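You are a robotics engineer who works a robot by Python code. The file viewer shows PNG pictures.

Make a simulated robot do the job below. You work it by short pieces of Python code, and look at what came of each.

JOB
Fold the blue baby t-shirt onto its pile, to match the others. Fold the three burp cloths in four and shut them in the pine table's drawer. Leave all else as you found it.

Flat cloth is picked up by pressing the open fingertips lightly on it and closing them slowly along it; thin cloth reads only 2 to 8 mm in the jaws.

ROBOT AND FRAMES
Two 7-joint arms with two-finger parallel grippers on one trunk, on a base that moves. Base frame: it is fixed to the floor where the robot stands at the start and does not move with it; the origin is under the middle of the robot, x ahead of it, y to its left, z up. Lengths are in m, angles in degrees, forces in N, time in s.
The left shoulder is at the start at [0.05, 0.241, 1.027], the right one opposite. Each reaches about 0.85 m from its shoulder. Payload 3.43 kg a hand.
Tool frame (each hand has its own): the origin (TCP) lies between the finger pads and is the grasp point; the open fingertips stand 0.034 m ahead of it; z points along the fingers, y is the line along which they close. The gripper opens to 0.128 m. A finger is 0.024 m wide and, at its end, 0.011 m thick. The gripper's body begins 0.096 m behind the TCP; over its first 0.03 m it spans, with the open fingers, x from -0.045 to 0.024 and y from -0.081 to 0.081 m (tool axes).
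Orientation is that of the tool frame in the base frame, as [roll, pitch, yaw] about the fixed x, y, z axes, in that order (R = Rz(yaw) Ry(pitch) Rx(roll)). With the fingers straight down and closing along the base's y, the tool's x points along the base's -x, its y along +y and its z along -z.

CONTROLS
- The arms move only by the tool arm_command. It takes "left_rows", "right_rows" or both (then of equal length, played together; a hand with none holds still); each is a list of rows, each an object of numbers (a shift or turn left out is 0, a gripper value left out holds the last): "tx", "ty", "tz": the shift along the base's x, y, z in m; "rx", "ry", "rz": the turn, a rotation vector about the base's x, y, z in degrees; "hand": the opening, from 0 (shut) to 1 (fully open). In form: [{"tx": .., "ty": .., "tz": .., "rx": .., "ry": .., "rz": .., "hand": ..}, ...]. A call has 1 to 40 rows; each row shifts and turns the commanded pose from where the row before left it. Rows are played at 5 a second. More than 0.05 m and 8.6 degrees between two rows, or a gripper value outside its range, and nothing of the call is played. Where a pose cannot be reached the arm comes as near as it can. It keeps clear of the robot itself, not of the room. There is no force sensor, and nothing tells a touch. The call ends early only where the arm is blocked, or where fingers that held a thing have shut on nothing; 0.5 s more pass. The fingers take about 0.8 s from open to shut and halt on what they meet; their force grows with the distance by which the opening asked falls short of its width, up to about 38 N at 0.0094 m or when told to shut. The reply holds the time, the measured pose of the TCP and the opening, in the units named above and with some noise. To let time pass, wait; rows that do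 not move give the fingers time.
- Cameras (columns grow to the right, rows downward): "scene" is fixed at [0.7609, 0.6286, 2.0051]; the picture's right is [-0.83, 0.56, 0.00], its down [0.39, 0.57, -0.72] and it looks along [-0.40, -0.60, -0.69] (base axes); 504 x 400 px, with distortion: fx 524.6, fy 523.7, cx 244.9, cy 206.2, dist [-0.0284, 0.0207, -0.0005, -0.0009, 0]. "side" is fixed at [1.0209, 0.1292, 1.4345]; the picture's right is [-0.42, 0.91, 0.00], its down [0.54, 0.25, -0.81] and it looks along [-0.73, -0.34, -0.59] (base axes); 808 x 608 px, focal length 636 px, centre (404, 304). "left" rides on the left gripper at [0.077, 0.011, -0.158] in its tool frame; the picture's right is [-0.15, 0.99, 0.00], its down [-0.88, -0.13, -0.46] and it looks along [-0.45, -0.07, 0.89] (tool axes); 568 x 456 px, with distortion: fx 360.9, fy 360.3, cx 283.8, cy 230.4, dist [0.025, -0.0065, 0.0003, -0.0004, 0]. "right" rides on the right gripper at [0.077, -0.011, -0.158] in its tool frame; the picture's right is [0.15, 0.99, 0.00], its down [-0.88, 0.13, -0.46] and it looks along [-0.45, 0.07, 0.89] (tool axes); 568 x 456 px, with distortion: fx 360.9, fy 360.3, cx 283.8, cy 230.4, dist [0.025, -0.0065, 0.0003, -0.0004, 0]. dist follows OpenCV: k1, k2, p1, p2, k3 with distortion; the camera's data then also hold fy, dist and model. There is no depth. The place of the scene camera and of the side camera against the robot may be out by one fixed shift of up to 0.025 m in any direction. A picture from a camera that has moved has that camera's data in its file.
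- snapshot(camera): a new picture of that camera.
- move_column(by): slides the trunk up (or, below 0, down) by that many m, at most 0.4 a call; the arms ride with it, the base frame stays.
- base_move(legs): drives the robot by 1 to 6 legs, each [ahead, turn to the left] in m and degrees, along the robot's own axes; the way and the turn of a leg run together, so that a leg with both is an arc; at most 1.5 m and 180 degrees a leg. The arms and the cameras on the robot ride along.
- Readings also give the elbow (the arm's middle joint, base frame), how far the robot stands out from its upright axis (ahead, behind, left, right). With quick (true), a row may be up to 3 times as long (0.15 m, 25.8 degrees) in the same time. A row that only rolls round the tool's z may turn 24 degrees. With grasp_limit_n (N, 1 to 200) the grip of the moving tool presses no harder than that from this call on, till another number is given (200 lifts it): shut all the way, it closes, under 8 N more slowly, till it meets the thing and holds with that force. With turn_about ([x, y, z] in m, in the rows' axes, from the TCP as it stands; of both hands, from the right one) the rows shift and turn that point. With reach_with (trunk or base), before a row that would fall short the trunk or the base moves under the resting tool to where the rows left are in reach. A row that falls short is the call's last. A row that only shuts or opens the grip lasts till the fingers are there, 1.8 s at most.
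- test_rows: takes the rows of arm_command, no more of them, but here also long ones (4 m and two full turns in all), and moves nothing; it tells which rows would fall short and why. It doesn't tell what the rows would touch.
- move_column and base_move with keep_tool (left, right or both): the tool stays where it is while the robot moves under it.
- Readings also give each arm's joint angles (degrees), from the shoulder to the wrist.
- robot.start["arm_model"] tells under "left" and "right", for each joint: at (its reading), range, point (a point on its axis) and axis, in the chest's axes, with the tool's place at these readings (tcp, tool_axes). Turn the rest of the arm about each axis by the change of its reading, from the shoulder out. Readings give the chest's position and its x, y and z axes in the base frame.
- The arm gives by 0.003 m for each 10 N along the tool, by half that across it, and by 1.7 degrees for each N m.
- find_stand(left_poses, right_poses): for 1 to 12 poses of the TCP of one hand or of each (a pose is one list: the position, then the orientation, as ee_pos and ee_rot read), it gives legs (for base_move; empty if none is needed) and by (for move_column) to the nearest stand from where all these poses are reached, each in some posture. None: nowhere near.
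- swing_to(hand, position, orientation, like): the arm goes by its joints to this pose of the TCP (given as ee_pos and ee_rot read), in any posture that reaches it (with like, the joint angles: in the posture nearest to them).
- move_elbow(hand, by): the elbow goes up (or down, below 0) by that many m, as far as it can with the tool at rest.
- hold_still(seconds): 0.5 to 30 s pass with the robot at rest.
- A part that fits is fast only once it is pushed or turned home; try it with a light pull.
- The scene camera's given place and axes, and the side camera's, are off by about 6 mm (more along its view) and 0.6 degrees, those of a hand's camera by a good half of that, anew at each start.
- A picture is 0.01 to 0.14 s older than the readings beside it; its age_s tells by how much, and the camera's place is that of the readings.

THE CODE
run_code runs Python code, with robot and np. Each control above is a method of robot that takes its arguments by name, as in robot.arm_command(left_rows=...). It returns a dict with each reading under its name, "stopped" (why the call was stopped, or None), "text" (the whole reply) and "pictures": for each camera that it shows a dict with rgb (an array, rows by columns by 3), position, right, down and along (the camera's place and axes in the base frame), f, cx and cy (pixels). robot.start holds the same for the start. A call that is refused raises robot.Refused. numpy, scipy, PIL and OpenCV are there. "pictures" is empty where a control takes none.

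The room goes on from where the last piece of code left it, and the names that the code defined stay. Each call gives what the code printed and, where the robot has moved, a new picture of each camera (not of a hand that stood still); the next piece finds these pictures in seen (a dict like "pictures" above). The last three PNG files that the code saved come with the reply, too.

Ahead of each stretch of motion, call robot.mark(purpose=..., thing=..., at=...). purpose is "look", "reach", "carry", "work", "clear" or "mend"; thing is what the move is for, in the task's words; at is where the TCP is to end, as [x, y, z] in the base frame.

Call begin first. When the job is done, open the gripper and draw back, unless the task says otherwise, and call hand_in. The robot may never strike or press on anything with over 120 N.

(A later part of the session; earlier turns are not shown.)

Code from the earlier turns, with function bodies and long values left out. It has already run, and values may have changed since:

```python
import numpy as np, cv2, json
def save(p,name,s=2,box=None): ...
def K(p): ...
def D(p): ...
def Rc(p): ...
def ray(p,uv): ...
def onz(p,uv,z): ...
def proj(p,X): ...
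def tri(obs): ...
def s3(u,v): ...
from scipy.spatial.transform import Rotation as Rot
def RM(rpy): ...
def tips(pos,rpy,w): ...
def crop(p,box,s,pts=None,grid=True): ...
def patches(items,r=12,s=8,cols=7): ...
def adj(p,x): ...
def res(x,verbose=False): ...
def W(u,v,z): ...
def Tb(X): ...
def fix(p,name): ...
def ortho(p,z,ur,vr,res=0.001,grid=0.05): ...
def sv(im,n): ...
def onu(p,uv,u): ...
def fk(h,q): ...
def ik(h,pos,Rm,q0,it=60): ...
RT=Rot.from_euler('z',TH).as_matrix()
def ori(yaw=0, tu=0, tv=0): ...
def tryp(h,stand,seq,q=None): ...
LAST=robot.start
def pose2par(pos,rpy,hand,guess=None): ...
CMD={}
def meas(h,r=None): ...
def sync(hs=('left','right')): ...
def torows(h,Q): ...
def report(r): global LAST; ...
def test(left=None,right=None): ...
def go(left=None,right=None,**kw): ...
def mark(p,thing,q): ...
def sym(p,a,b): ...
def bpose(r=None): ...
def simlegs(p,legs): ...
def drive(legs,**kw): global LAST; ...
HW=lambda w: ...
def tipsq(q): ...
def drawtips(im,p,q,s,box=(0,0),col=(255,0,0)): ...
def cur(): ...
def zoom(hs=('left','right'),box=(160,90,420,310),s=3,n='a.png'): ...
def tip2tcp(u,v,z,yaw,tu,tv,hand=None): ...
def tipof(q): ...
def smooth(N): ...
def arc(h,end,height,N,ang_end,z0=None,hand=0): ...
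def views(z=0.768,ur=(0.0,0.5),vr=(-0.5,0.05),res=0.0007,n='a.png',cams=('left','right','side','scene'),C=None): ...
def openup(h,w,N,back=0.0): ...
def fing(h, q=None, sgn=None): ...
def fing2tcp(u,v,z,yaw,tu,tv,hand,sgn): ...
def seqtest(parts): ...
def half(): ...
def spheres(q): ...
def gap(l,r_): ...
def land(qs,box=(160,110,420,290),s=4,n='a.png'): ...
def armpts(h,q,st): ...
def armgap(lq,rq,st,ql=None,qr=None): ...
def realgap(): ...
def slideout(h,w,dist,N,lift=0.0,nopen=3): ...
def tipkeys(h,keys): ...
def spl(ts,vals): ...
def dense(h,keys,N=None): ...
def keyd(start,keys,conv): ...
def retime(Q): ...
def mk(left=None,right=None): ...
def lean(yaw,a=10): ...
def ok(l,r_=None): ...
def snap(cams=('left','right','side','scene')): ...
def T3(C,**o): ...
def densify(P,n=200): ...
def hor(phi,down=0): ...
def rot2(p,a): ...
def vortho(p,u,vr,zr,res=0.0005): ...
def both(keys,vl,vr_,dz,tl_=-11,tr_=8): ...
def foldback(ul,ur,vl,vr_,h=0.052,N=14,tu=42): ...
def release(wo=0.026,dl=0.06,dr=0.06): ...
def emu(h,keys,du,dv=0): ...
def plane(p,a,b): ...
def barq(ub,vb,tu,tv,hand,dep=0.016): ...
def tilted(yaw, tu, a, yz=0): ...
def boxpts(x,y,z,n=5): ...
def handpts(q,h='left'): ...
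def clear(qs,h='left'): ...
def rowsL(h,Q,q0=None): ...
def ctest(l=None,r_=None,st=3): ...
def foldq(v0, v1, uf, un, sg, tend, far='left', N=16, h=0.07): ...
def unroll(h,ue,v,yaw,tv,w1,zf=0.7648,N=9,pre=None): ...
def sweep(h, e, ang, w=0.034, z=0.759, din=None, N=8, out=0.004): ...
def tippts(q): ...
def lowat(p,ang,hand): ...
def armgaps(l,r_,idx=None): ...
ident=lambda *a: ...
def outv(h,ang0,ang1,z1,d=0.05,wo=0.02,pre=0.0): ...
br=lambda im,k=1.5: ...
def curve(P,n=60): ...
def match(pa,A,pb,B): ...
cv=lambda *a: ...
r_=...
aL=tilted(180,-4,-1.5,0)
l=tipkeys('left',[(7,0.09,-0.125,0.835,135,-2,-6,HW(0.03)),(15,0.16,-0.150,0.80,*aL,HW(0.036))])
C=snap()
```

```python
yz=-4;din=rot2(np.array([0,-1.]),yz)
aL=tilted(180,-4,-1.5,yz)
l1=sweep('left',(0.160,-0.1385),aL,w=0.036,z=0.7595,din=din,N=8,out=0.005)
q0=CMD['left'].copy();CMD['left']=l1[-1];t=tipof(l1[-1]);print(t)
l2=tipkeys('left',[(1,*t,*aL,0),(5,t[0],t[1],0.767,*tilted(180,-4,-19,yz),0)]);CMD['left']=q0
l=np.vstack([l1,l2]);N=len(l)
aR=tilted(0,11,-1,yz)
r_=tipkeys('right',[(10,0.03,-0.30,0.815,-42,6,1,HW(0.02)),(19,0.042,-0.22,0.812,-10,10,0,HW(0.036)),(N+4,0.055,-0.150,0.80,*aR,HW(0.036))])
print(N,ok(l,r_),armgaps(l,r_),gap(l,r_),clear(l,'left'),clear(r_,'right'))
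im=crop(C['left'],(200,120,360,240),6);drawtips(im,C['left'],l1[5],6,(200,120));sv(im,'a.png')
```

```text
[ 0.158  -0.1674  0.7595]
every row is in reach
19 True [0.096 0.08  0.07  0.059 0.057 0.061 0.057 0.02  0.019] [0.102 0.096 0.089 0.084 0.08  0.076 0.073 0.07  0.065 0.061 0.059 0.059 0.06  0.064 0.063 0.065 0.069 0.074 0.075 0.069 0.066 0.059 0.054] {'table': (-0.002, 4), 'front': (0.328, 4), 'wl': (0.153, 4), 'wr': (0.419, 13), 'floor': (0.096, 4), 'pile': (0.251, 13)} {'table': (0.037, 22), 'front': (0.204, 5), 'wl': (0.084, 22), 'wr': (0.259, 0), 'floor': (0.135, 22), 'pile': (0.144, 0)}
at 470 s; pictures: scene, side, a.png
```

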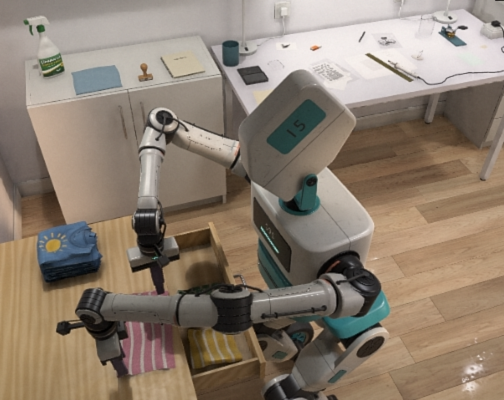

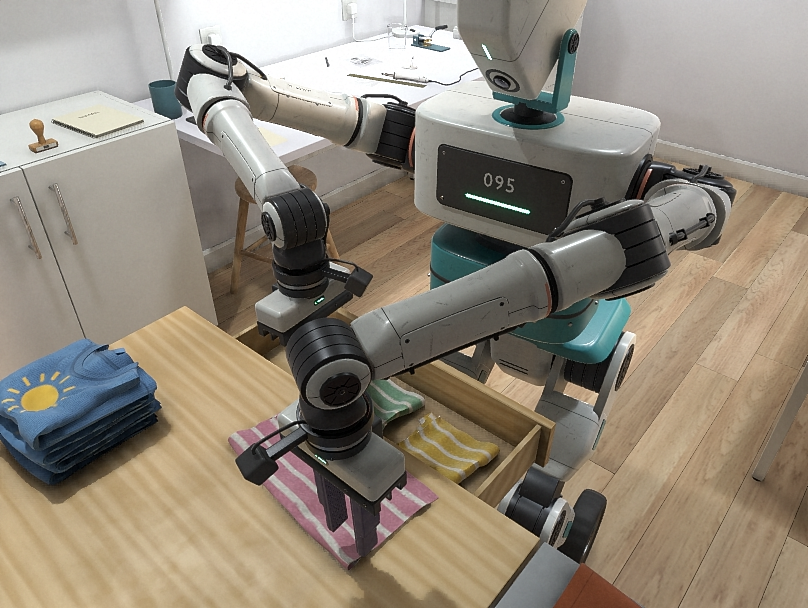

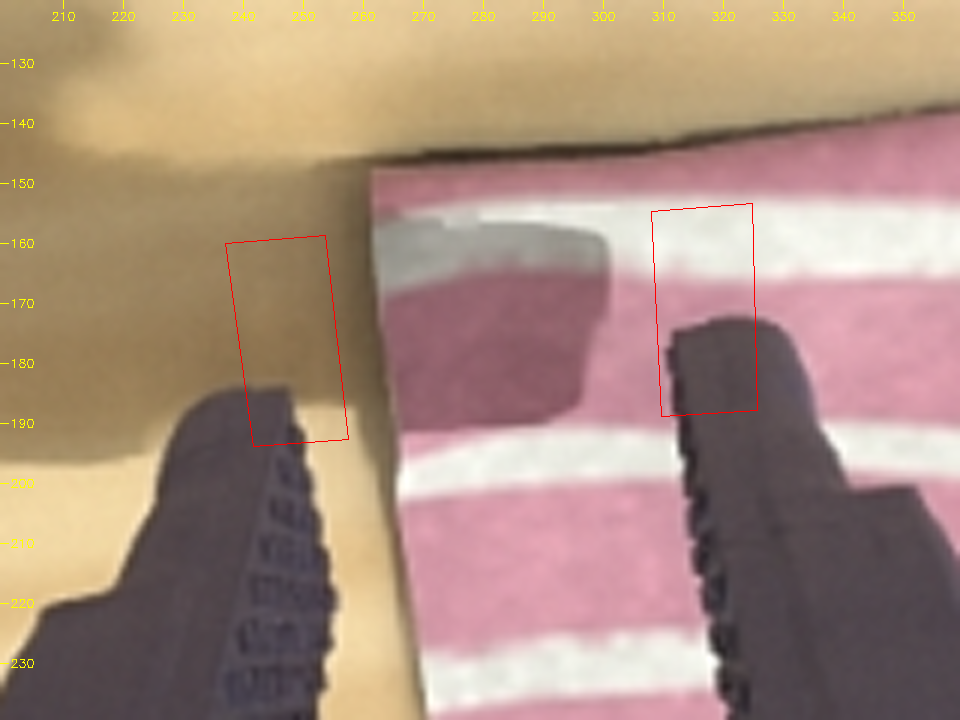

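```python
mark('reach','pink burp cloth',l[-1]);go(l,r_)
print(realgap())
C=snap();sv(np.hstack([br(crop(C['left'],(190,110,380,290),3),1.2),br(crop(C['right'],(190,110,380,290),3),1.2)]),'a.png')
views(0.765,(-0.02,0.22),(-0.34,-0.06),0.0005,'b.png',C=C)
```

```text
t 474.7 stopped None
left uvz [ 0.1613 -0.1571  0.7997] ang [175.4  -5.3 -18.6] w 0.0026 d [ 0.2 -0.5  0.6] q [99.9, 7.7, -117.9, 45.2, -44.3, 76.5, 16.1]
right uvz [ 0.0484 -0.1487  0.8338] ang [-4.1 10.7 -2. ] w 0.035 d [-0.2  0.2  0.4] q [109.6, -5.2, -107.5, 76.3, -77.0, 78.0, -90.2]
base [-0.4105 -0.2799] 7.7 chest z 1.0275
0.0238096477547067
at 475 s; pictures: scene, right, left, side, a.png, b.png
```

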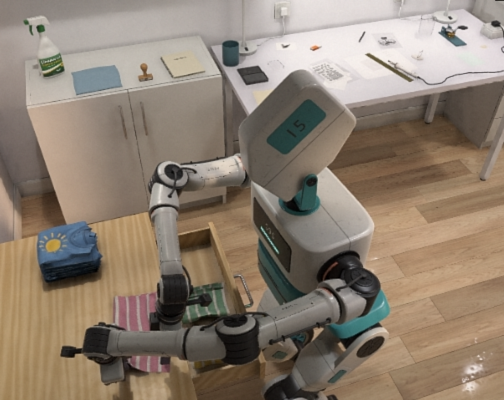

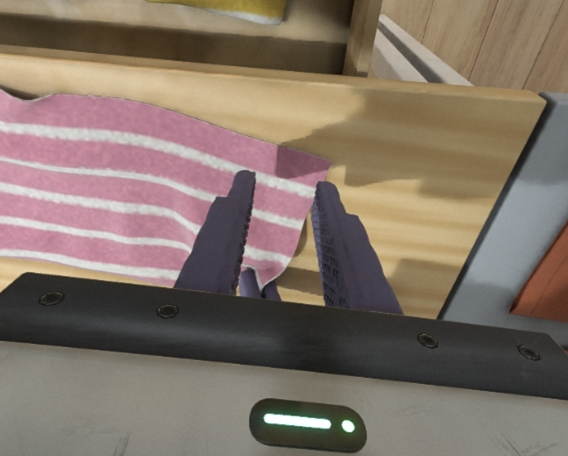

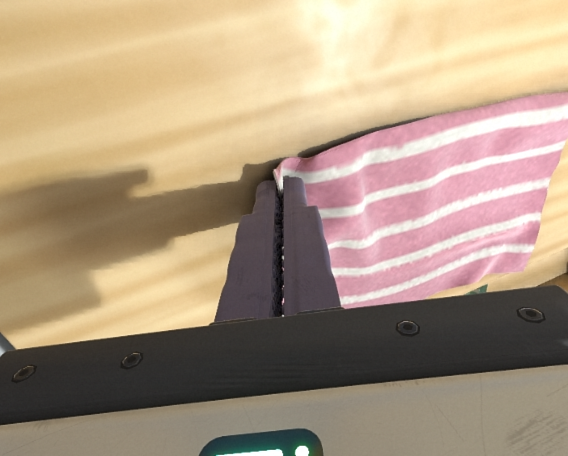

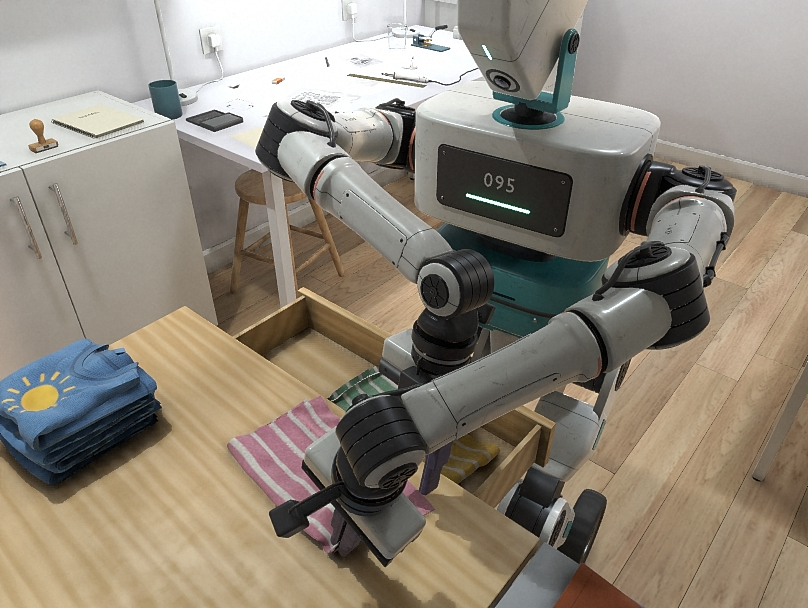

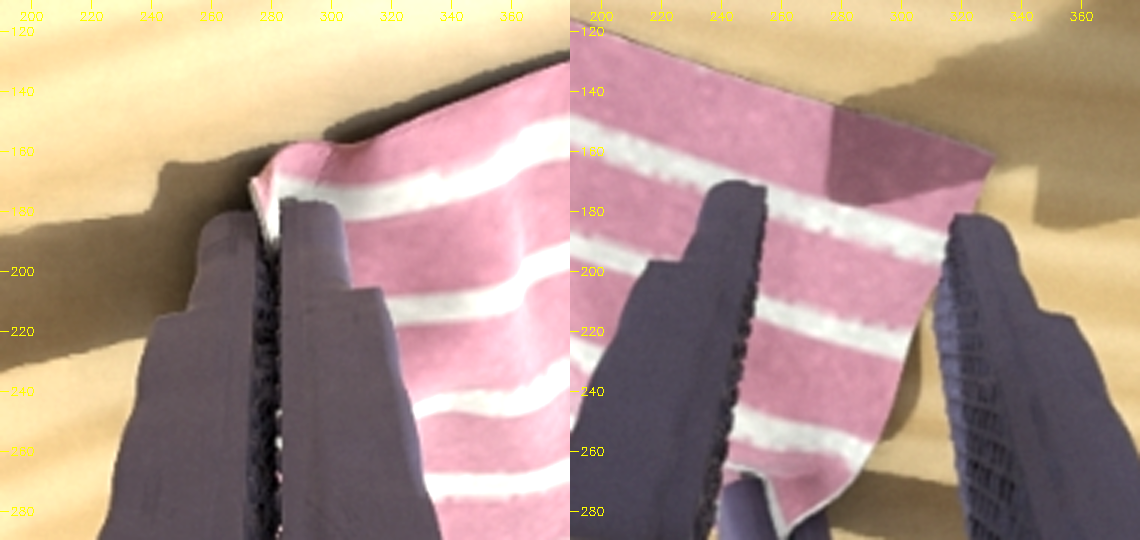

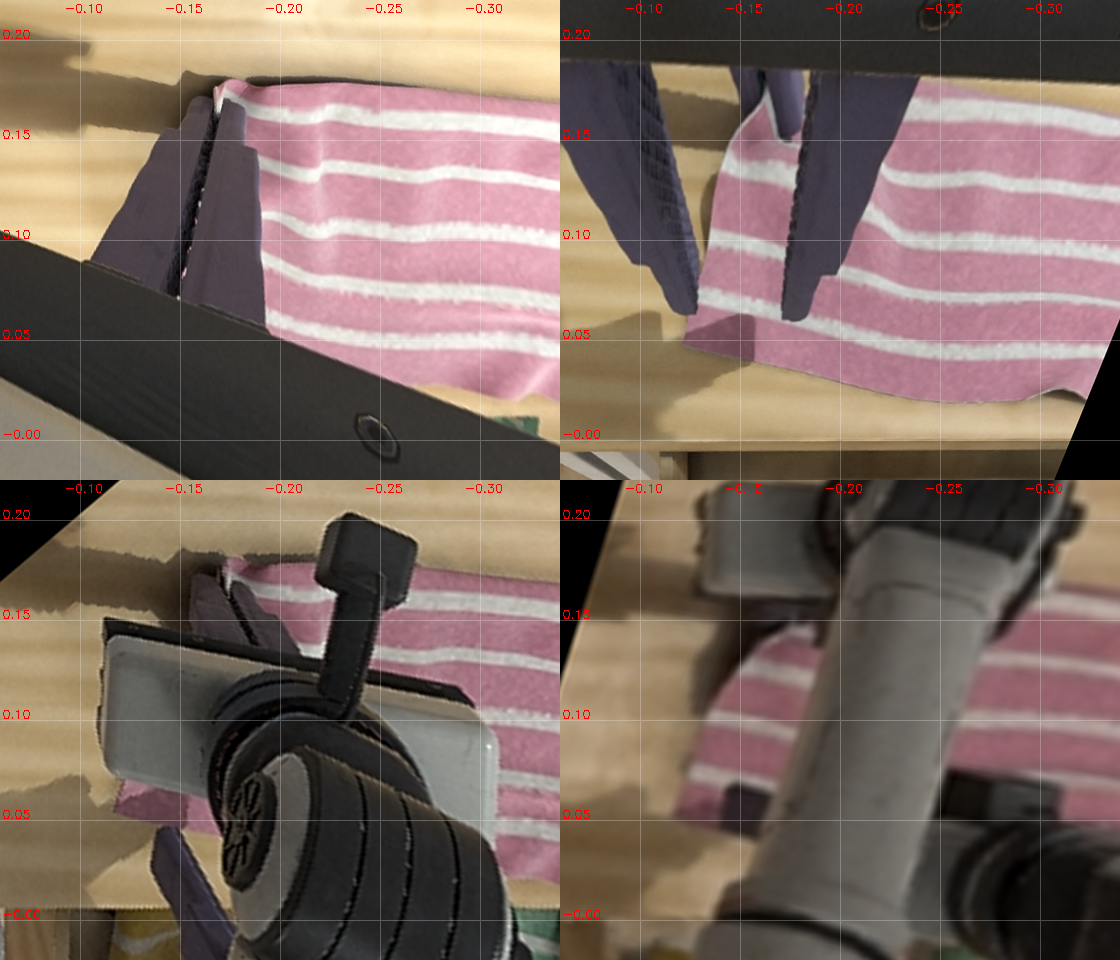

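```python
P2=C
im=crop(C['right'],(230,130,350,300),6);im=np.clip((im.astype(float)-90)*1.6+70,0,255).astype(np.uint8);sv(im,'a.png')
sv(br(crop(C['side'],(395,470,450,530),12),1.3),'b.png')
print([Tb(onz(C['right'],uv,0.7645)).round(4) for uv in((330.5,161),(316,192),(301,228),(291,256))])
yz=-11;din=rot2(np.array([0,-1.]),yz);t=tipof(CMD['left'])
for tul,til,tur in((-4,-19,10),(-7,-24,10),(-9,-28,10),(-7,-24,12)):
    r_=sweep('right',(0.073,-0.128),tilted(0,tur,-1,yz),w=0.038,z=0.7606,din=din,N=8,out=0.005)
    l=tipkeys('left',[(4,*t,*tilted(180,tul,til,-4),0)])
    print(tul,til,tur,ok(l,r_),armgaps(l,r_),gap(l,r_).min())
```

```text
[array([ 0.0478, -0.1215,  0.7645]), array([ 0.0722, -0.1279,  0.7645]), array([ 0.1047, -0.135 ,  0.7645]), array([ 0.1336, -0.14  ,  0.7645])]
every row is in reach
-4 -19 10 True [0.013 0.009 0.014 0.02  0.027 0.027] 0.029
every row is in reach
-7 -24 10 True [0.019 0.018 0.022 0.029 0.035 0.035] 0.039
every row is in reach
-9 -28 10 True [0.022 0.018 0.022 0.029 0.035 0.035] 0.045
every row is in reach
-7 -24 12 True [0.019 0.018 0.022 0.028 0.035 0.035] 0.044
at 475 s; pictures: scene, side, a.png, b.png
```

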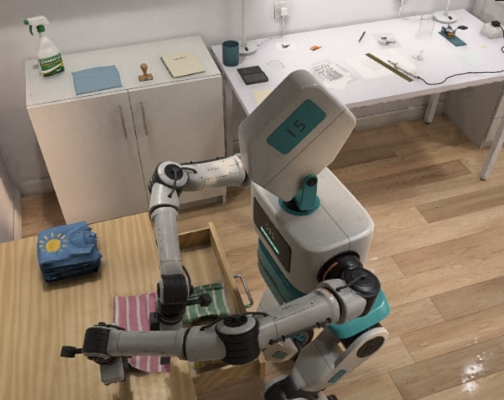

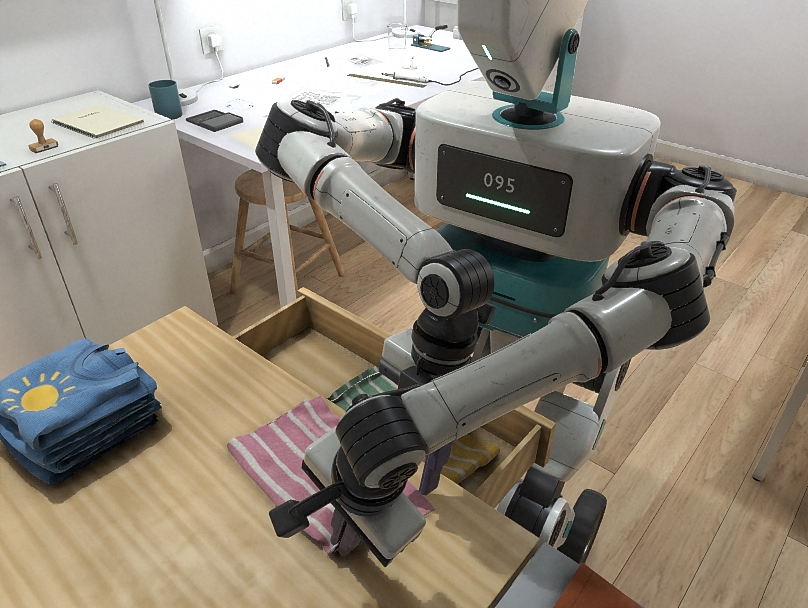

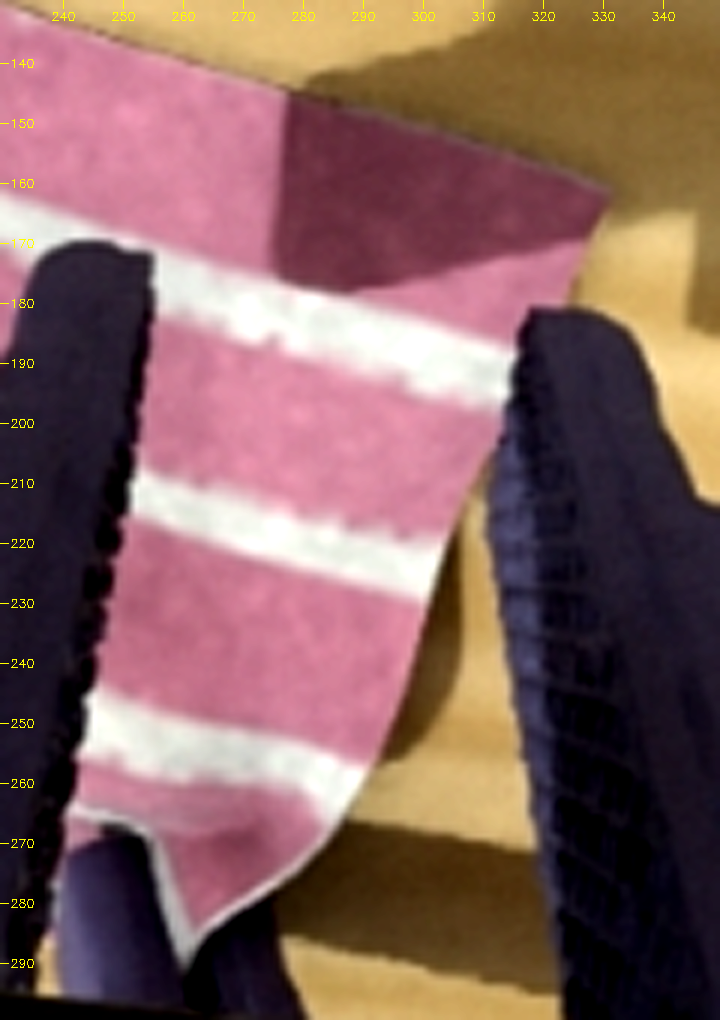

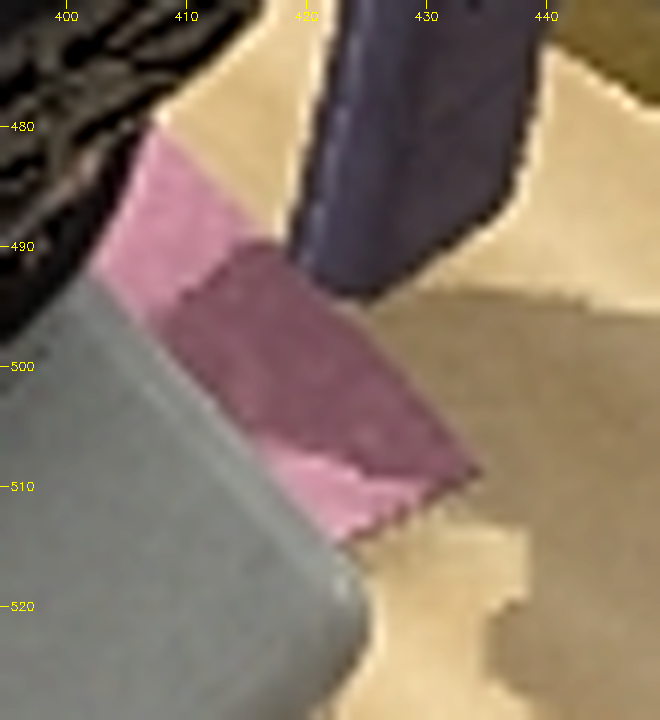

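```python
r_=sweep('right',(0.0745,-0.1285),tilted(0,10,-1,yz),w=0.039,z=0.7604,din=din,N=9,out=0.005)
l=tipkeys('left',[(3,*t,*tilted(180,-7,-25,-4),0)])
print(armgaps(l,r_),clear(r_,'right'),tipof(r_[-1]))
if ok(l,r_):
    mark('reach','pink burp cloth',r_[-1]);go(l,np.vstack([r_,r_[-1]]))
    print(realgap())
    C=snap();sv(np.hstack([br(crop(C['left'],(190,110,380,290),3),1.2),br(crop(C['right'],(190,110,380,290),3),1.2)]),'a.png')
```

```text
[0.023 0.021 0.025 0.031 0.037 0.039] {'table': (-0.002, 4), 'front': (0.224, 14), 'wl': (0.072, 8), 'wr': (0.41, 14), 'floor': (0.096, 4), 'pile': (0.272, 14)} [ 0.0684 -0.1599  0.7604]
every row is in reach
t 478.6 stopped None
left uvz [ 0.1625 -0.1541  0.7982] ang [174.3  -8.7 -24.1] w 0.0026 d [-0.6 -0.6  0.6] q [95.8, 6.5, -114.8, 36.0, -40.9, 82.3, 9.2]
right uvz [ 0.0626 -0.1566  0.7973] ang [-11.    9.9  -2.6] w 0.004 d [-0.1  1.6  3.4] q [106.6, -5.6, -111.8, 74.0, -77.3, 74.5, -85.5]
base [-0.4105 -0.2799] 7.7 chest z 1.0276
0.04007983529341093
at 479 s; pictures: scene, right, left, side, a.png
```

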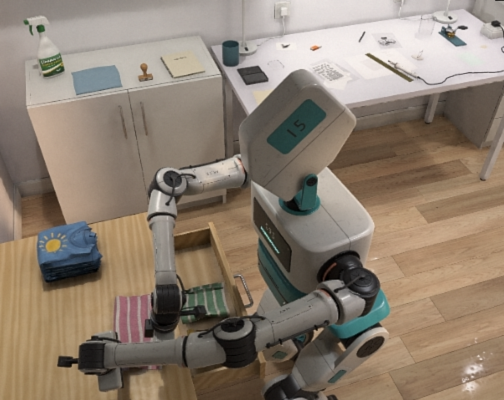

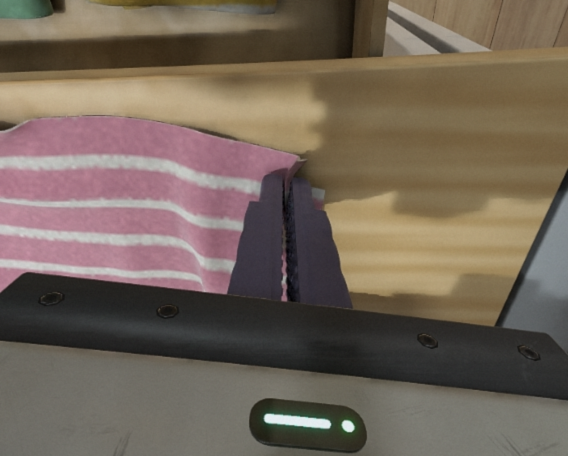

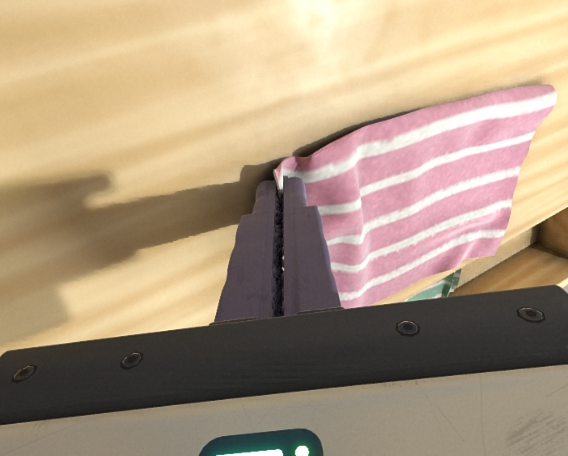

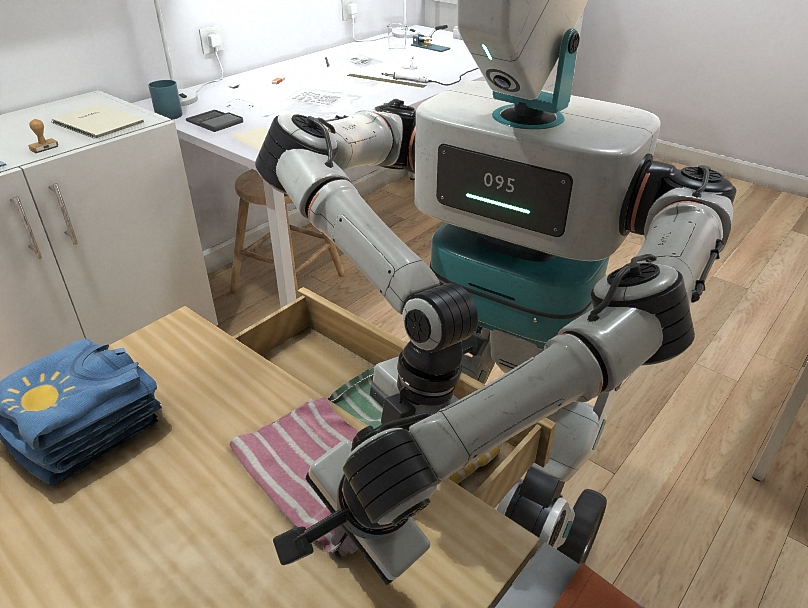

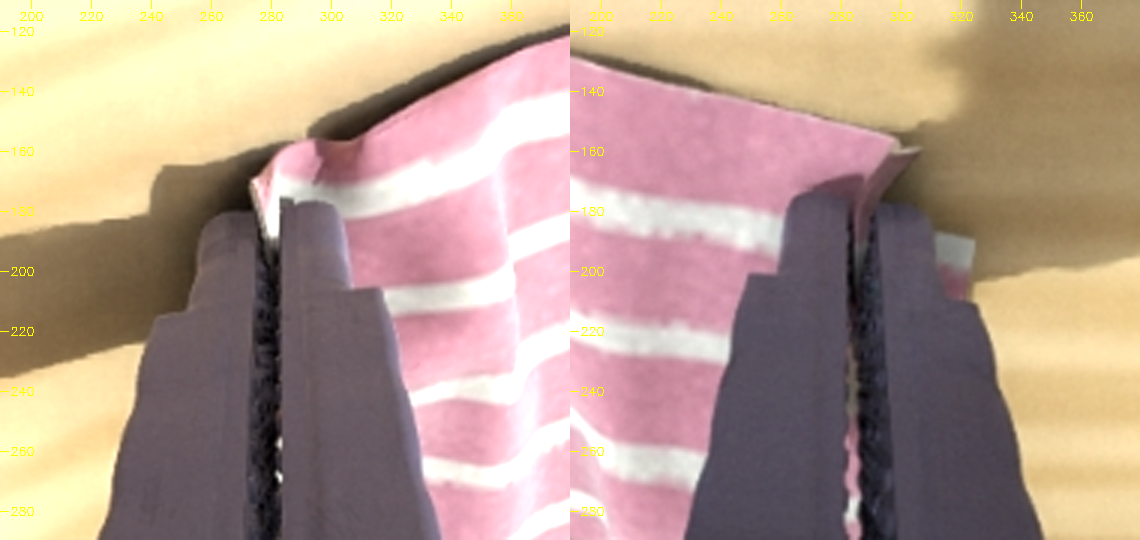

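```python
P3=C
im=br(crop(C['right'],(260,140,350,230),9),1.5);drawtips(im,C['right'],meas('right'),9,(260,140));sv(im,'a.png')
print([Tb(onz(C['right'],uv,0.762)).round(4) for uv in((324,189.5),(311,188),(323,208))])
sv(br(crop(C['scene'],(100,330,190,400),10),1.4),'b.png')
print(tipof(meas('right')),tipof(meas('left')))
```

```text
[array([ 0.0662, -0.1348,  0.762 ]), array([ 0.065 , -0.1423,  0.762 ]), array([ 0.0792, -0.1351,  0.762 ])]
[ 0.0684 -0.1582  0.7638] [ 0.1575 -0.1679  0.7675]
at 479 s; pictures: a.png, b.png
```

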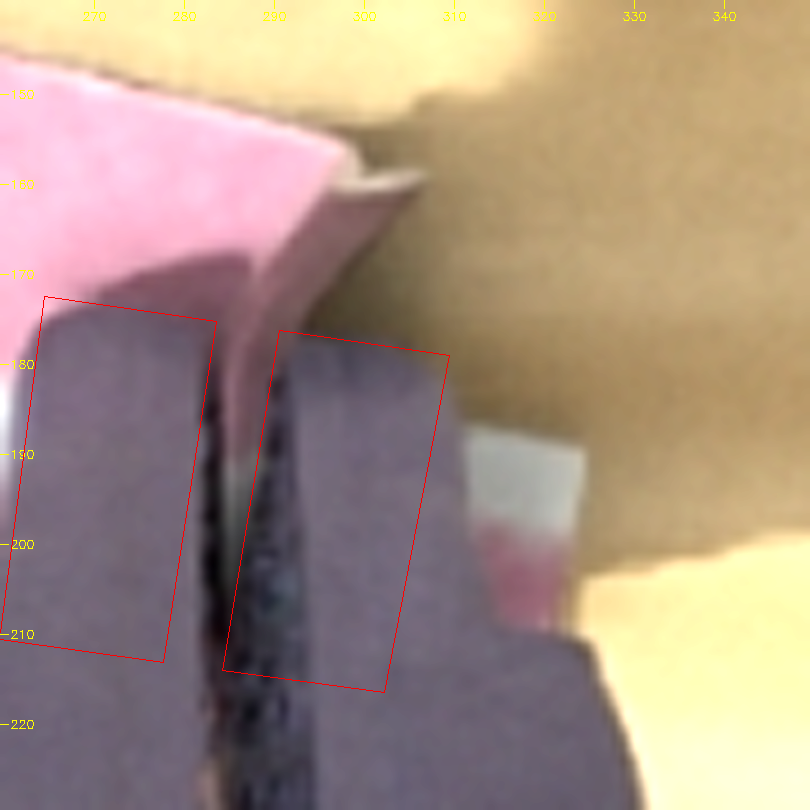

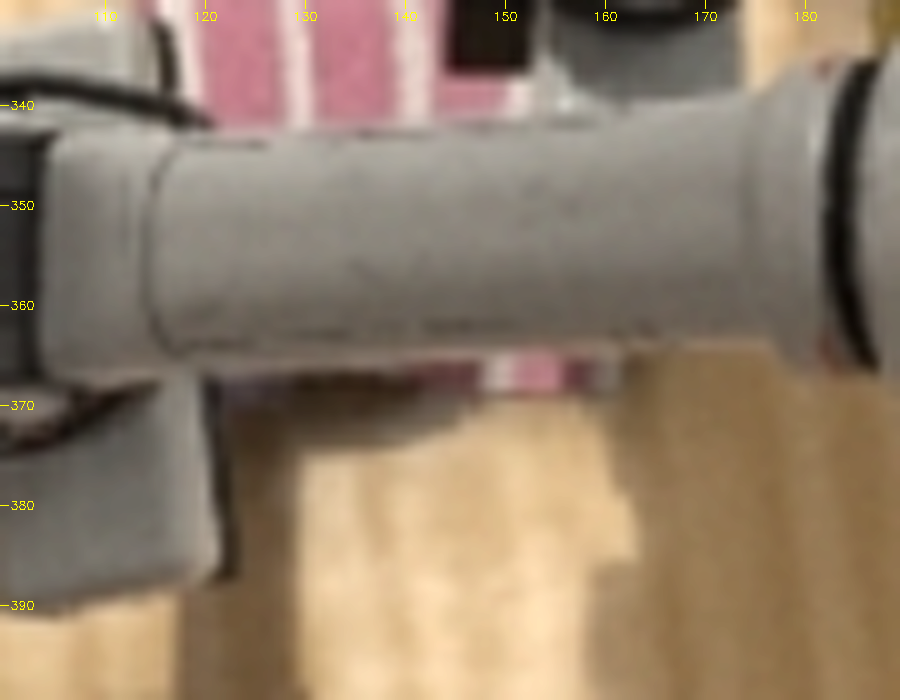

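```python
yz=-4;din=rot2(np.array([0,-1.]),yz);t=tipof(CMD['left']);tr=tipof(CMD['right']);a0=CMD['right'][3:6].copy()
for tul,til,tur in((-11,-26,6),(-14,-27,6),(-11,-26,8)):
    aR=tilted(0,tur,-2.5,yz);w=0.041
    r1=tipkeys('right',[(3,tr[0]+0.003,tr[1]+0.017,0.7675,*a0,HW(w)),(7,0.085,-0.1435,0.775,*aR,HW(w))])
    q0=CMD['right'].copy();CMD['right']=r1[-1]
    r2=sweep('right',(0.086,-0.128),aR,w=w,z=0.760,din=din,N=9,out=0.005);CMD['right']=q0
    l=tipkeys('left',[(6,*t,*tilted(180,tul,til,-4),0)])
    print(tul,til,tur,ok(l,np.vstack([r1,r2])),armgaps(l,np.vstack([r1,r2])),gap(l,np.vstack([r1,r2])).min(),clear(l)['table'])
```

```text
every row is in reach
-11 -26 6 True [ 0.02  -0.001 -0.012 -0.012 -0.011 -0.005  0.001  0.005] 0.027 (0.0, 5)
every row is in reach
-14 -27 6 True [ 0.015 -0.018 -0.016 -0.016 -0.014 -0.008 -0.002  0.002] 0.035 (-0.001, 5)
every row is in reach
-11 -26 8 True [ 0.02  -0.001 -0.013 -0.013 -0.012 -0.006  0.     0.004] 0.031 (0.0, 5)
at 479 s; pictures: scene, side
```

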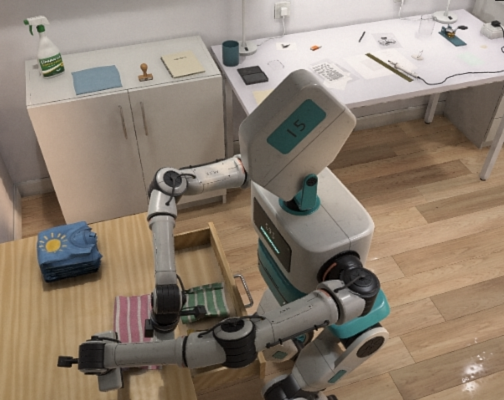

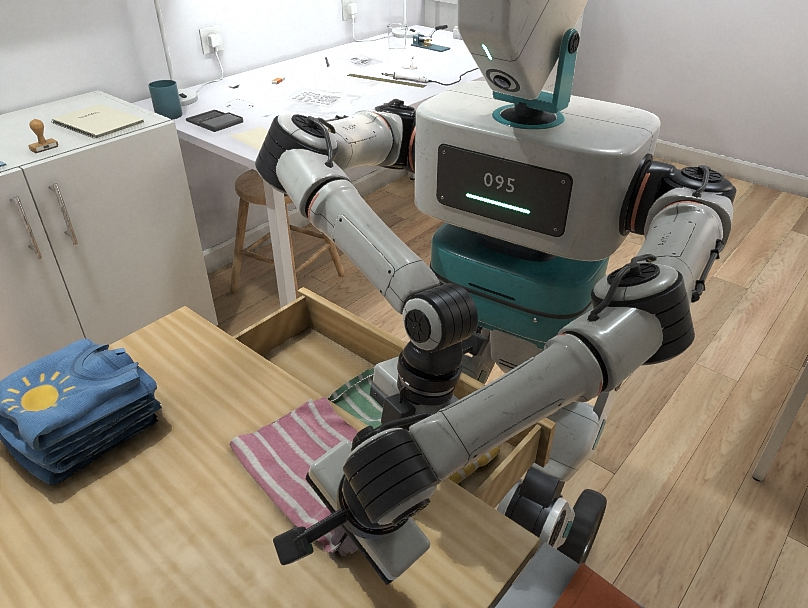

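```python
def pairgap(ql,qr):
    b=bpose();st=(b[0],b[1],b[2],1.027);Rb=RT@Rot.from_euler('z',st[2],degrees=True).as_matrix();c=W(st[0],st[1],st[3]);S={};QQ={}
    for h,x_ in(('left',ql),('right',qr)):
        qq,e,an,_=ik(h,Rb.T@(W(*x_[:3])-c),Rb.T@ori(*x_[3:6]),LAST[h+'_joint angles'],25);P=armpts(h,qq,st);QQ[h]=np.round(qq,0)
        t=np.linspace(0,1,10)[:,None];s_,rr=spheres(x_)
        S[h]=(np.vstack([P[3]+(P[5]-P[3])*t,s_]),np.r_[np.linspace(.055,.042,10),rr])
    G=np.linalg.norm(S['left'][0][:,None]-S['right'][0][None],axis=2)-S['left'][1][:,None]-S['right'][1][None]
    i,j=np.unravel_index(G.argmin(),G.shape);return round(G.min(),3),i,j,QQ['left'][3]
for tul,til in((-4,-25),(-7,-25),(-4,-33),(-7,-33),(-10,-33),(-4,-40),(-8,-40)):
    for tur,yz_ in((10,-11),(10,-4),(10,4),(14,-4)):
        ql=tip2tcp(t[0],t[1],0.770,*tilted(180,tul,til,-4),0);qr=tip2tcp(0.086,-0.1435,0.765,*tilted(0,tur,-2,yz_),HW(0.041))
        print(tul,til,tur,yz_,pairgap(ql,qr))
```

```text
-4 -25 10 -11 (np.float64(0.016), np.int64(40), np.int64(40), np.float64(45.0))
-4 -25 10 -4 (np.float64(0.018), np.int64(40), np.int64(40), np.float64(45.0))
-4 -25 10 4 (np.float64(0.02), np.int64(40), np.int64(40), np.float64(45.0))
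-4 -25 14 -4 (np.float64(0.028), np.int64(40), np.int64(40), np.float64(45.0))
-7 -25 10 -11 (np.float64(0.014), np.int64(5), np.int64(46), np.float64(36.0))
-7 -25 10 -4 (np.float64(0.02), np.int64(5), np.int64(46), np.float64(36.0))
-7 -25 10 4 (np.float64(0.027), np.int64(5), np.int64(46), np.float64(36.0))
-7 -25 14 -4 (np.float64(0.024), np.int64(4), np.int64(46), np.float64(36.0))
-4 -33 10 -11 (np.float64(0.024), np.int64(40), np.int64(31), np.float64(44.0))
-4 -33 10 -4 (np.float64(0.027), np.int64(40), np.int64(40), np.float64(44.0))
-4 -33 10 4 (np.float64(0.029), np.int64(40), np.int64(40), np.float64(44.0))
-4 -33 14 -4 (np.float64(0.036), np.int64(40), np.int64(40), np.float64(44.0))
-7 -33 10 -11 (np.float64(0.031), np.int64(40), np.int64(31), np.float64(34.0))
-7 -33 10 -4 (np.float64(0.034), np.int64(40), np.int64(40), np.float64(34.0))
-7 -33 10 4 (np.float64(0.035), np.int64(40), np.int64(40), np.float64(34.0))
-7 -33 14 -4 (np.float64(0.04), np.int64(5), np.int64(37), np.float64(34.0))
-10 -33 10 -11 (np.float64(0.017), np.int64(4), np.int64(46), np.float64(17.0))
-10 -33 10 -4 (np.float64(0.02), np.int64(5), np.int64(37), np.float64(17.0))
-10 -33 10 4 (np.float64(0.023), np.int64(5), np.int64(37), np.float64(17.0))
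-10 -33 14 -4 (np.float64(0.021), np.int64(3), np.int64(46), np.float64(17.0))
-4 -40 10 -11 (np.float64(0.023), np.int64(40), np.int64(35), np.float64(41.0))
-4 -40 10 -4 (np.float64(0.031), np.int64(35), np.int64(40), np.float64(41.0))
-4 -40 10 4 (np.float64(0.033), np.int64(35), np.int64(40), np.float64(41.0))
-4 -40 14 -4 (np.float64(0.041), np.int64(35), np.int64(40), np.float64(41.0))
-8 -40 10 -11 (np.float64(0.033), np.int64(40), np.int64(35), np.float64(25.0))
-8 -40 10 -4 (np.float64(0.035), np.int64(5), np.int64(37), np.float64(25.0))
-8 -40 10 4 (np.float64(0.037), np.int64(5), np.int64(37), np.float64(25.0))
-8 -40 14 -4 (np.float64(0.036), np.int64(5), np.int64(37), np.float64(25.0))
at 479 s; pictures: none, as the robot has not moved
```

```python
aR=tilted(0,10,-2,-4);w=0.042
r1=tipkeys('right',[(3,tr[0]+0.003,tr[1]+0.017,0.7685,*a0,HW(w)),(7,0.086,-0.1435,0.776,*aR,HW(w))])
l=tipkeys('left',[(4,t[0],t[1],0.771,*tilted(180,-6,-33,-4),0)])
print(armgaps(l,r1,list(range(7))),clear(l)['table'])
if ok(l,r1):
    mark('mend','pink burp cloth',r1[-1]);go(l,r1);print(realgap())
    C=snap();im=br(crop(C['right'],(220,120,380,290),5),1.3);drawtips(im,C['right'],tip2tcp(0.086,-0.1435,0.762,*aR,HW(w)),5,(220,120));sv(im,'a.png')
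```

```text
[0.039 0.04  0.038 0.037 0.035 0.033 0.032] (0.002, 0)
every row is in reach
t 480.4 stopped None
left uvz [ 0.1632 -0.1496  0.7997] ang [174.1  -8.5 -32.1] w 0.0024 d [ 0.4 -0.3  0.3] q [93.5, 10.6, -111.1, 36.7, -37.7, 81.4, 5.0]
right uvz [ 0.08   -0.1414  0.8101] ang [-3.7  9.6 -2.4] w 0.0422 d [-0.1  0.6  0.6] q [105.5, -8.5, -110.0, 65.6, -76.4, 77.3, -97.7]
base [-0.4105 -0.2799] 7.7 chest z 1.0276
0.03363915740404677
at 480 s; pictures: scene, right, left, side, a.png
```

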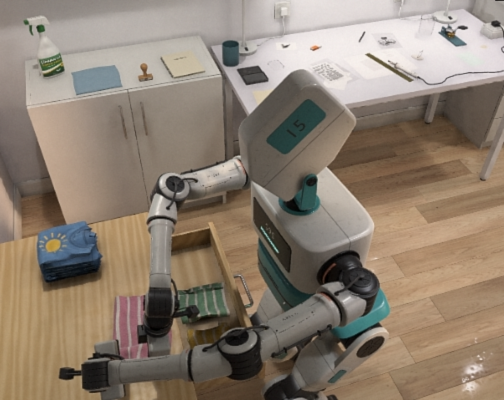

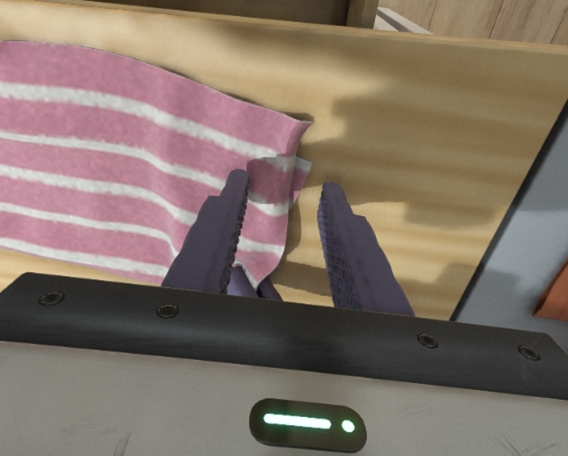

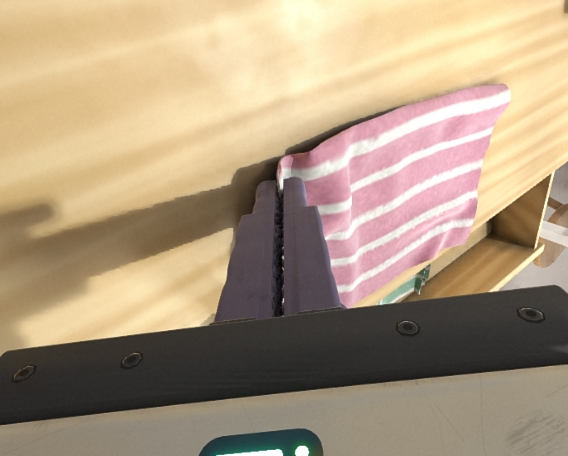

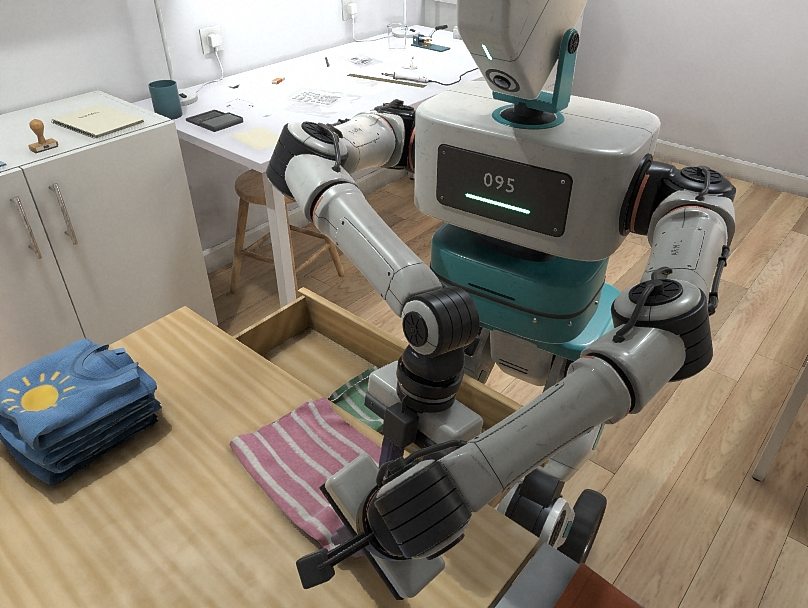

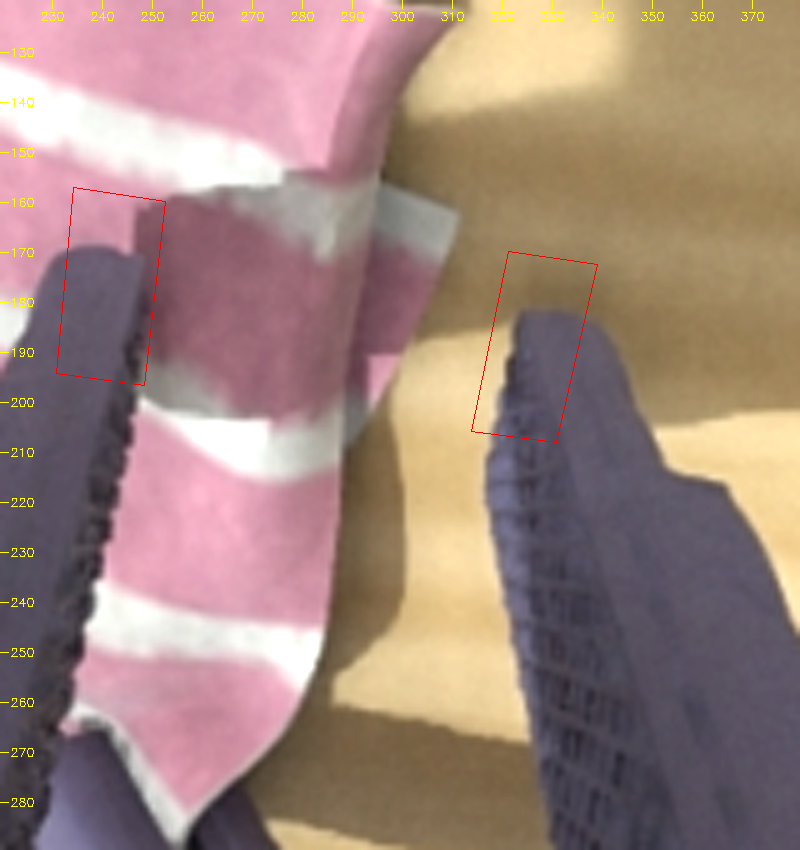

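```python
print([Tb(onz(C['right'],uv,0.762)).round(4) for uv in((311,162),(303,183),(292,205))])
yz=-6;din=rot2(np.array([0,-1.]),yz);aR=tilted(0,10,-2.2,yz);w=0.039
e=np.array([0.0895,-0.133]);c=e+din*(w/2-0.005);c2=c+din*(w-0.004)/2
a=tipkeys('right',[(3,*c,0.7600,*aR,HW(w))]);N=9
r_=np.vstack([a,a[-1],[tip2tcp(*(c+(c2-c)*k/N),0.7600,*aR,HW(w)*(1-k/N)) for k in range(1,N+1)]]);r_=np.vstack([r_,r_[-1]])
print(c,c2,armgaps(None,r_))
if ok(None,r_):
    mark('mend','pink burp cloth',r_[-1]);go(None,r_);print(realgap())
    C=snap();sv(br(crop(C['right'],(220,120,380,290),5),1.3),'a.png')
```

```text
[array([ 0.0699, -0.1289,  0.762 ]), array([ 0.0844, -0.132 ,  0.762 ]), array([ 0.1012, -0.1372,  0.762 ])]
[ 0.088  -0.1474] [ 0.0862 -0.1648] [0.031 0.031 0.03  0.03  0.03  0.03 ]
every row is in reach
t 483.4 stopped None
left uvz [ 0.1629 -0.1496  0.7999] ang [174.   -8.5 -32.1] w 0.0024 d [ 0.1 -0.3  0.5] q [93.5, 10.6, -111.1, 36.7, -37.7, 81.4, 5.0]
right uvz [ 0.0805 -0.161   0.7981] ang [-5.9  9.9 -2.9] w 0.0079 d [0.1 1.9 4.6] q [105.3, -5.4, -111.3, 70.3, -77.9, 75.7, -94.0]
base [-0.4105 -0.2799] 7.7 chest z 1.0276
0.030203615327639242
at 483 s; pictures: scene, right, side, a.png
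```

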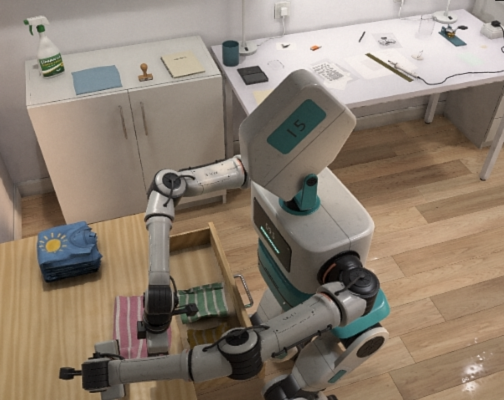

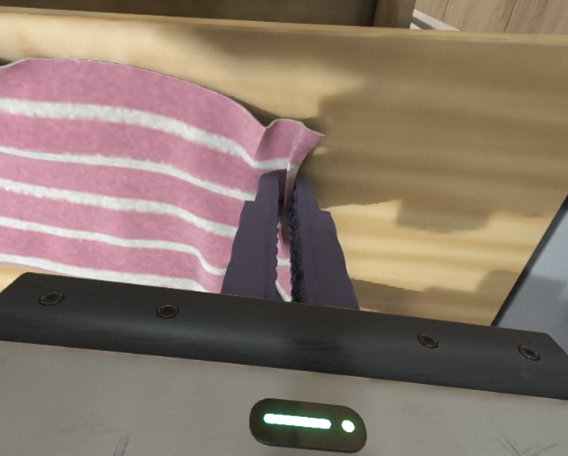

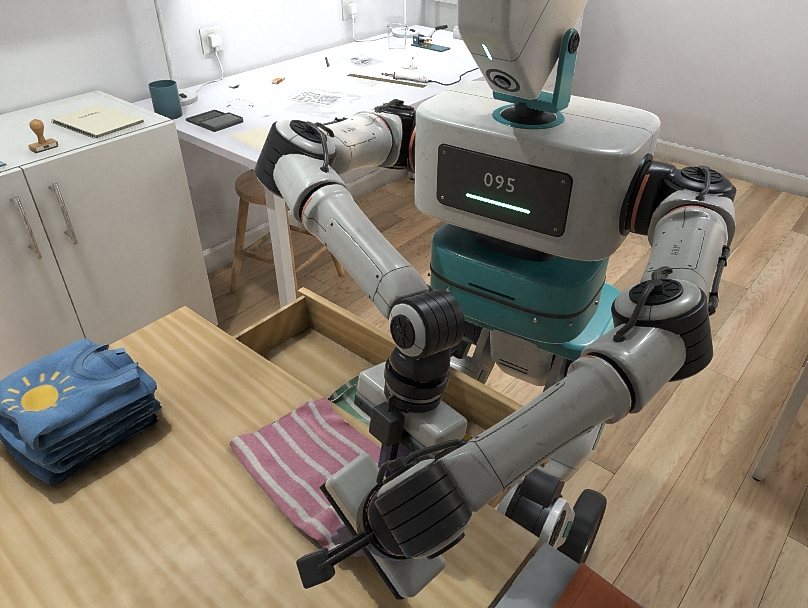

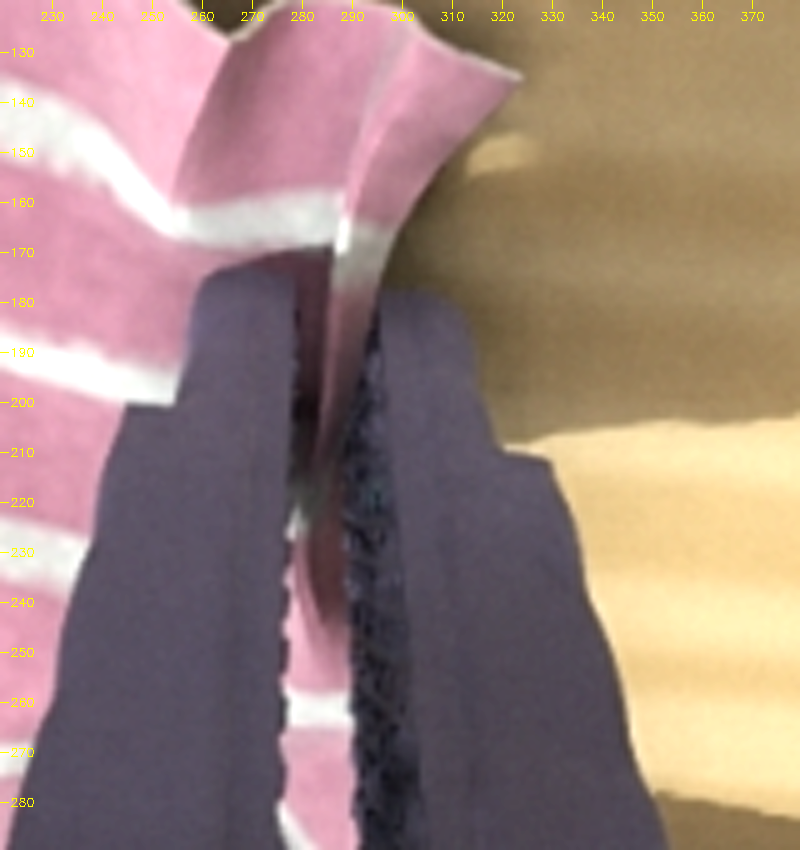

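```python
def pairgap(ql,qr,hd=None,seed=None):
    b=bpose();st=(b[0],b[1],b[2] if hd is None else hd,1.027);Rb=RT@Rot.from_euler('z',st[2],degrees=True).as_matrix();c=W(st[0],st[1],st[3]);S={};QQ={};E=[]
    for h,x_ in(('left',ql),('right',qr)):
        qq,e,an,_=ik(h,Rb.T@(W(*x_[:3])-c),Rb.T@ori(*x_[3:6]),(seed or {}).get(h,LAST[h+'_joint angles']),25);P=armpts(h,qq,st);QQ[h]=np.array(qq);E.append(round(float(e),4))
        t=np.linspace(0,1,10)[:,None];s_,rr=spheres(x_)
        S[h]=(np.vstack([P[3]+(P[5]-P[3])*t,s_]),np.r_[np.linspace(.055,.042,10),rr])
    G=np.linalg.norm(S['left'][0][:,None]-S['right'][0][None],axis=2)-S['left'][1][:,None]-S['right'][1][None]
    i,j=np.unravel_index(G.argmin(),G.shape);return round(float(G.min()),3),int(i),int(j),E,QQ
aLm=tilted(180,-4,-16,-5);aRm=tilted(0,13,12,-5)
l=tipkeys('left',[(4,0.156,-0.178,0.798,*tilted(180,-6,-30,-4),0),(8,0.151,-0.215,0.826,*tilted(180,-5,-23,-5),0),(12,0.146,-0.252,0.838,*aLm,0)])
r_=tipkeys('right',[(4,0.080,-0.174,0.794,*tilted(0,11,1,-6),0),(8,0.069,-0.208,0.825,*tilted(0,12,6,-6),0),(12,0.063,-0.245,0.838,*aRm,0)])
print(ok(l,r_),armgaps(l,r_))
sd=None
for hd in(7.7,0,-8,-15.6):
    g=pairgap(l[-1],r_[-1],hd,sd);sd=g[4];print(hd,g[:4],sd['left'].round(0),sd['right'].round(0))
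for f in(0.33,0.66,1):
    ql=tip2tcp(0.146-0.015*f,-0.252-0.112*f,0.838-0.057*f*f,*tilted(180,-4+2*f,-16+38*f,-5),0);qr=tip2tcp(0.063-0.016*f,-0.245-0.11*f,0.838-0.059*f*f,*tilted(0,13,12+20*f,-5),0)
    g=pairgap(ql,qr,-15.6,sd);sd=g[4];print(f,g[:4],sd['left'].round(0),sd['right'].round(0))
```

```text
every row is in reach
True [0.033 0.04  0.045 0.047 0.047]
7.7 (0.047, 40, 35, [0.0, 0.0]) [ 105.   -4. -111.   40.  -47.   84.   26.] [ 115.   25. -106.  106.  -83.   68.  -85.]
0 (0.047, 40, 35, [0.0, 0.0]) [ 107.   12. -110.   57.  -52.   80.   34.] [ 111.   15. -102.   98.  -83.   69.  -91.]
-8 (0.047, 40, 35, [0.0, 0.0]) [ 108.   27. -109.   71.  -57.   78.   41.] [108.   5. -99.  90. -83.  70. -97.]
-15.6 (0.047, 40, 35, [0.0, 0.0]) [ 109.   40. -108.   81.  -61.   78.   47.] [ 106.   -4.  -96.   81.  -82.   71. -103.]
0.33 (0.039, 40, 40, [0.0, 0.0]) [ 109.   26. -108.   75.  -66.   85.   56.] [ 103.    8.  -95.   92.  -85.   65. -103.]
0.66 (0.032, 40, 40, [0.0, 0.0]) [ 107.   10. -110.   63.  -70.   92.   59.] [  98.   19.  -95.  100.  -88.   59. -106.]
1 (0.029, 40, 40, [0.0, 0.0]) [  99.  -11. -113.   38.  -75.  101.   56.] [  90.   30.  -94.  105.  -90.   52. -113.]
at 483 s; pictures: scene, side
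```

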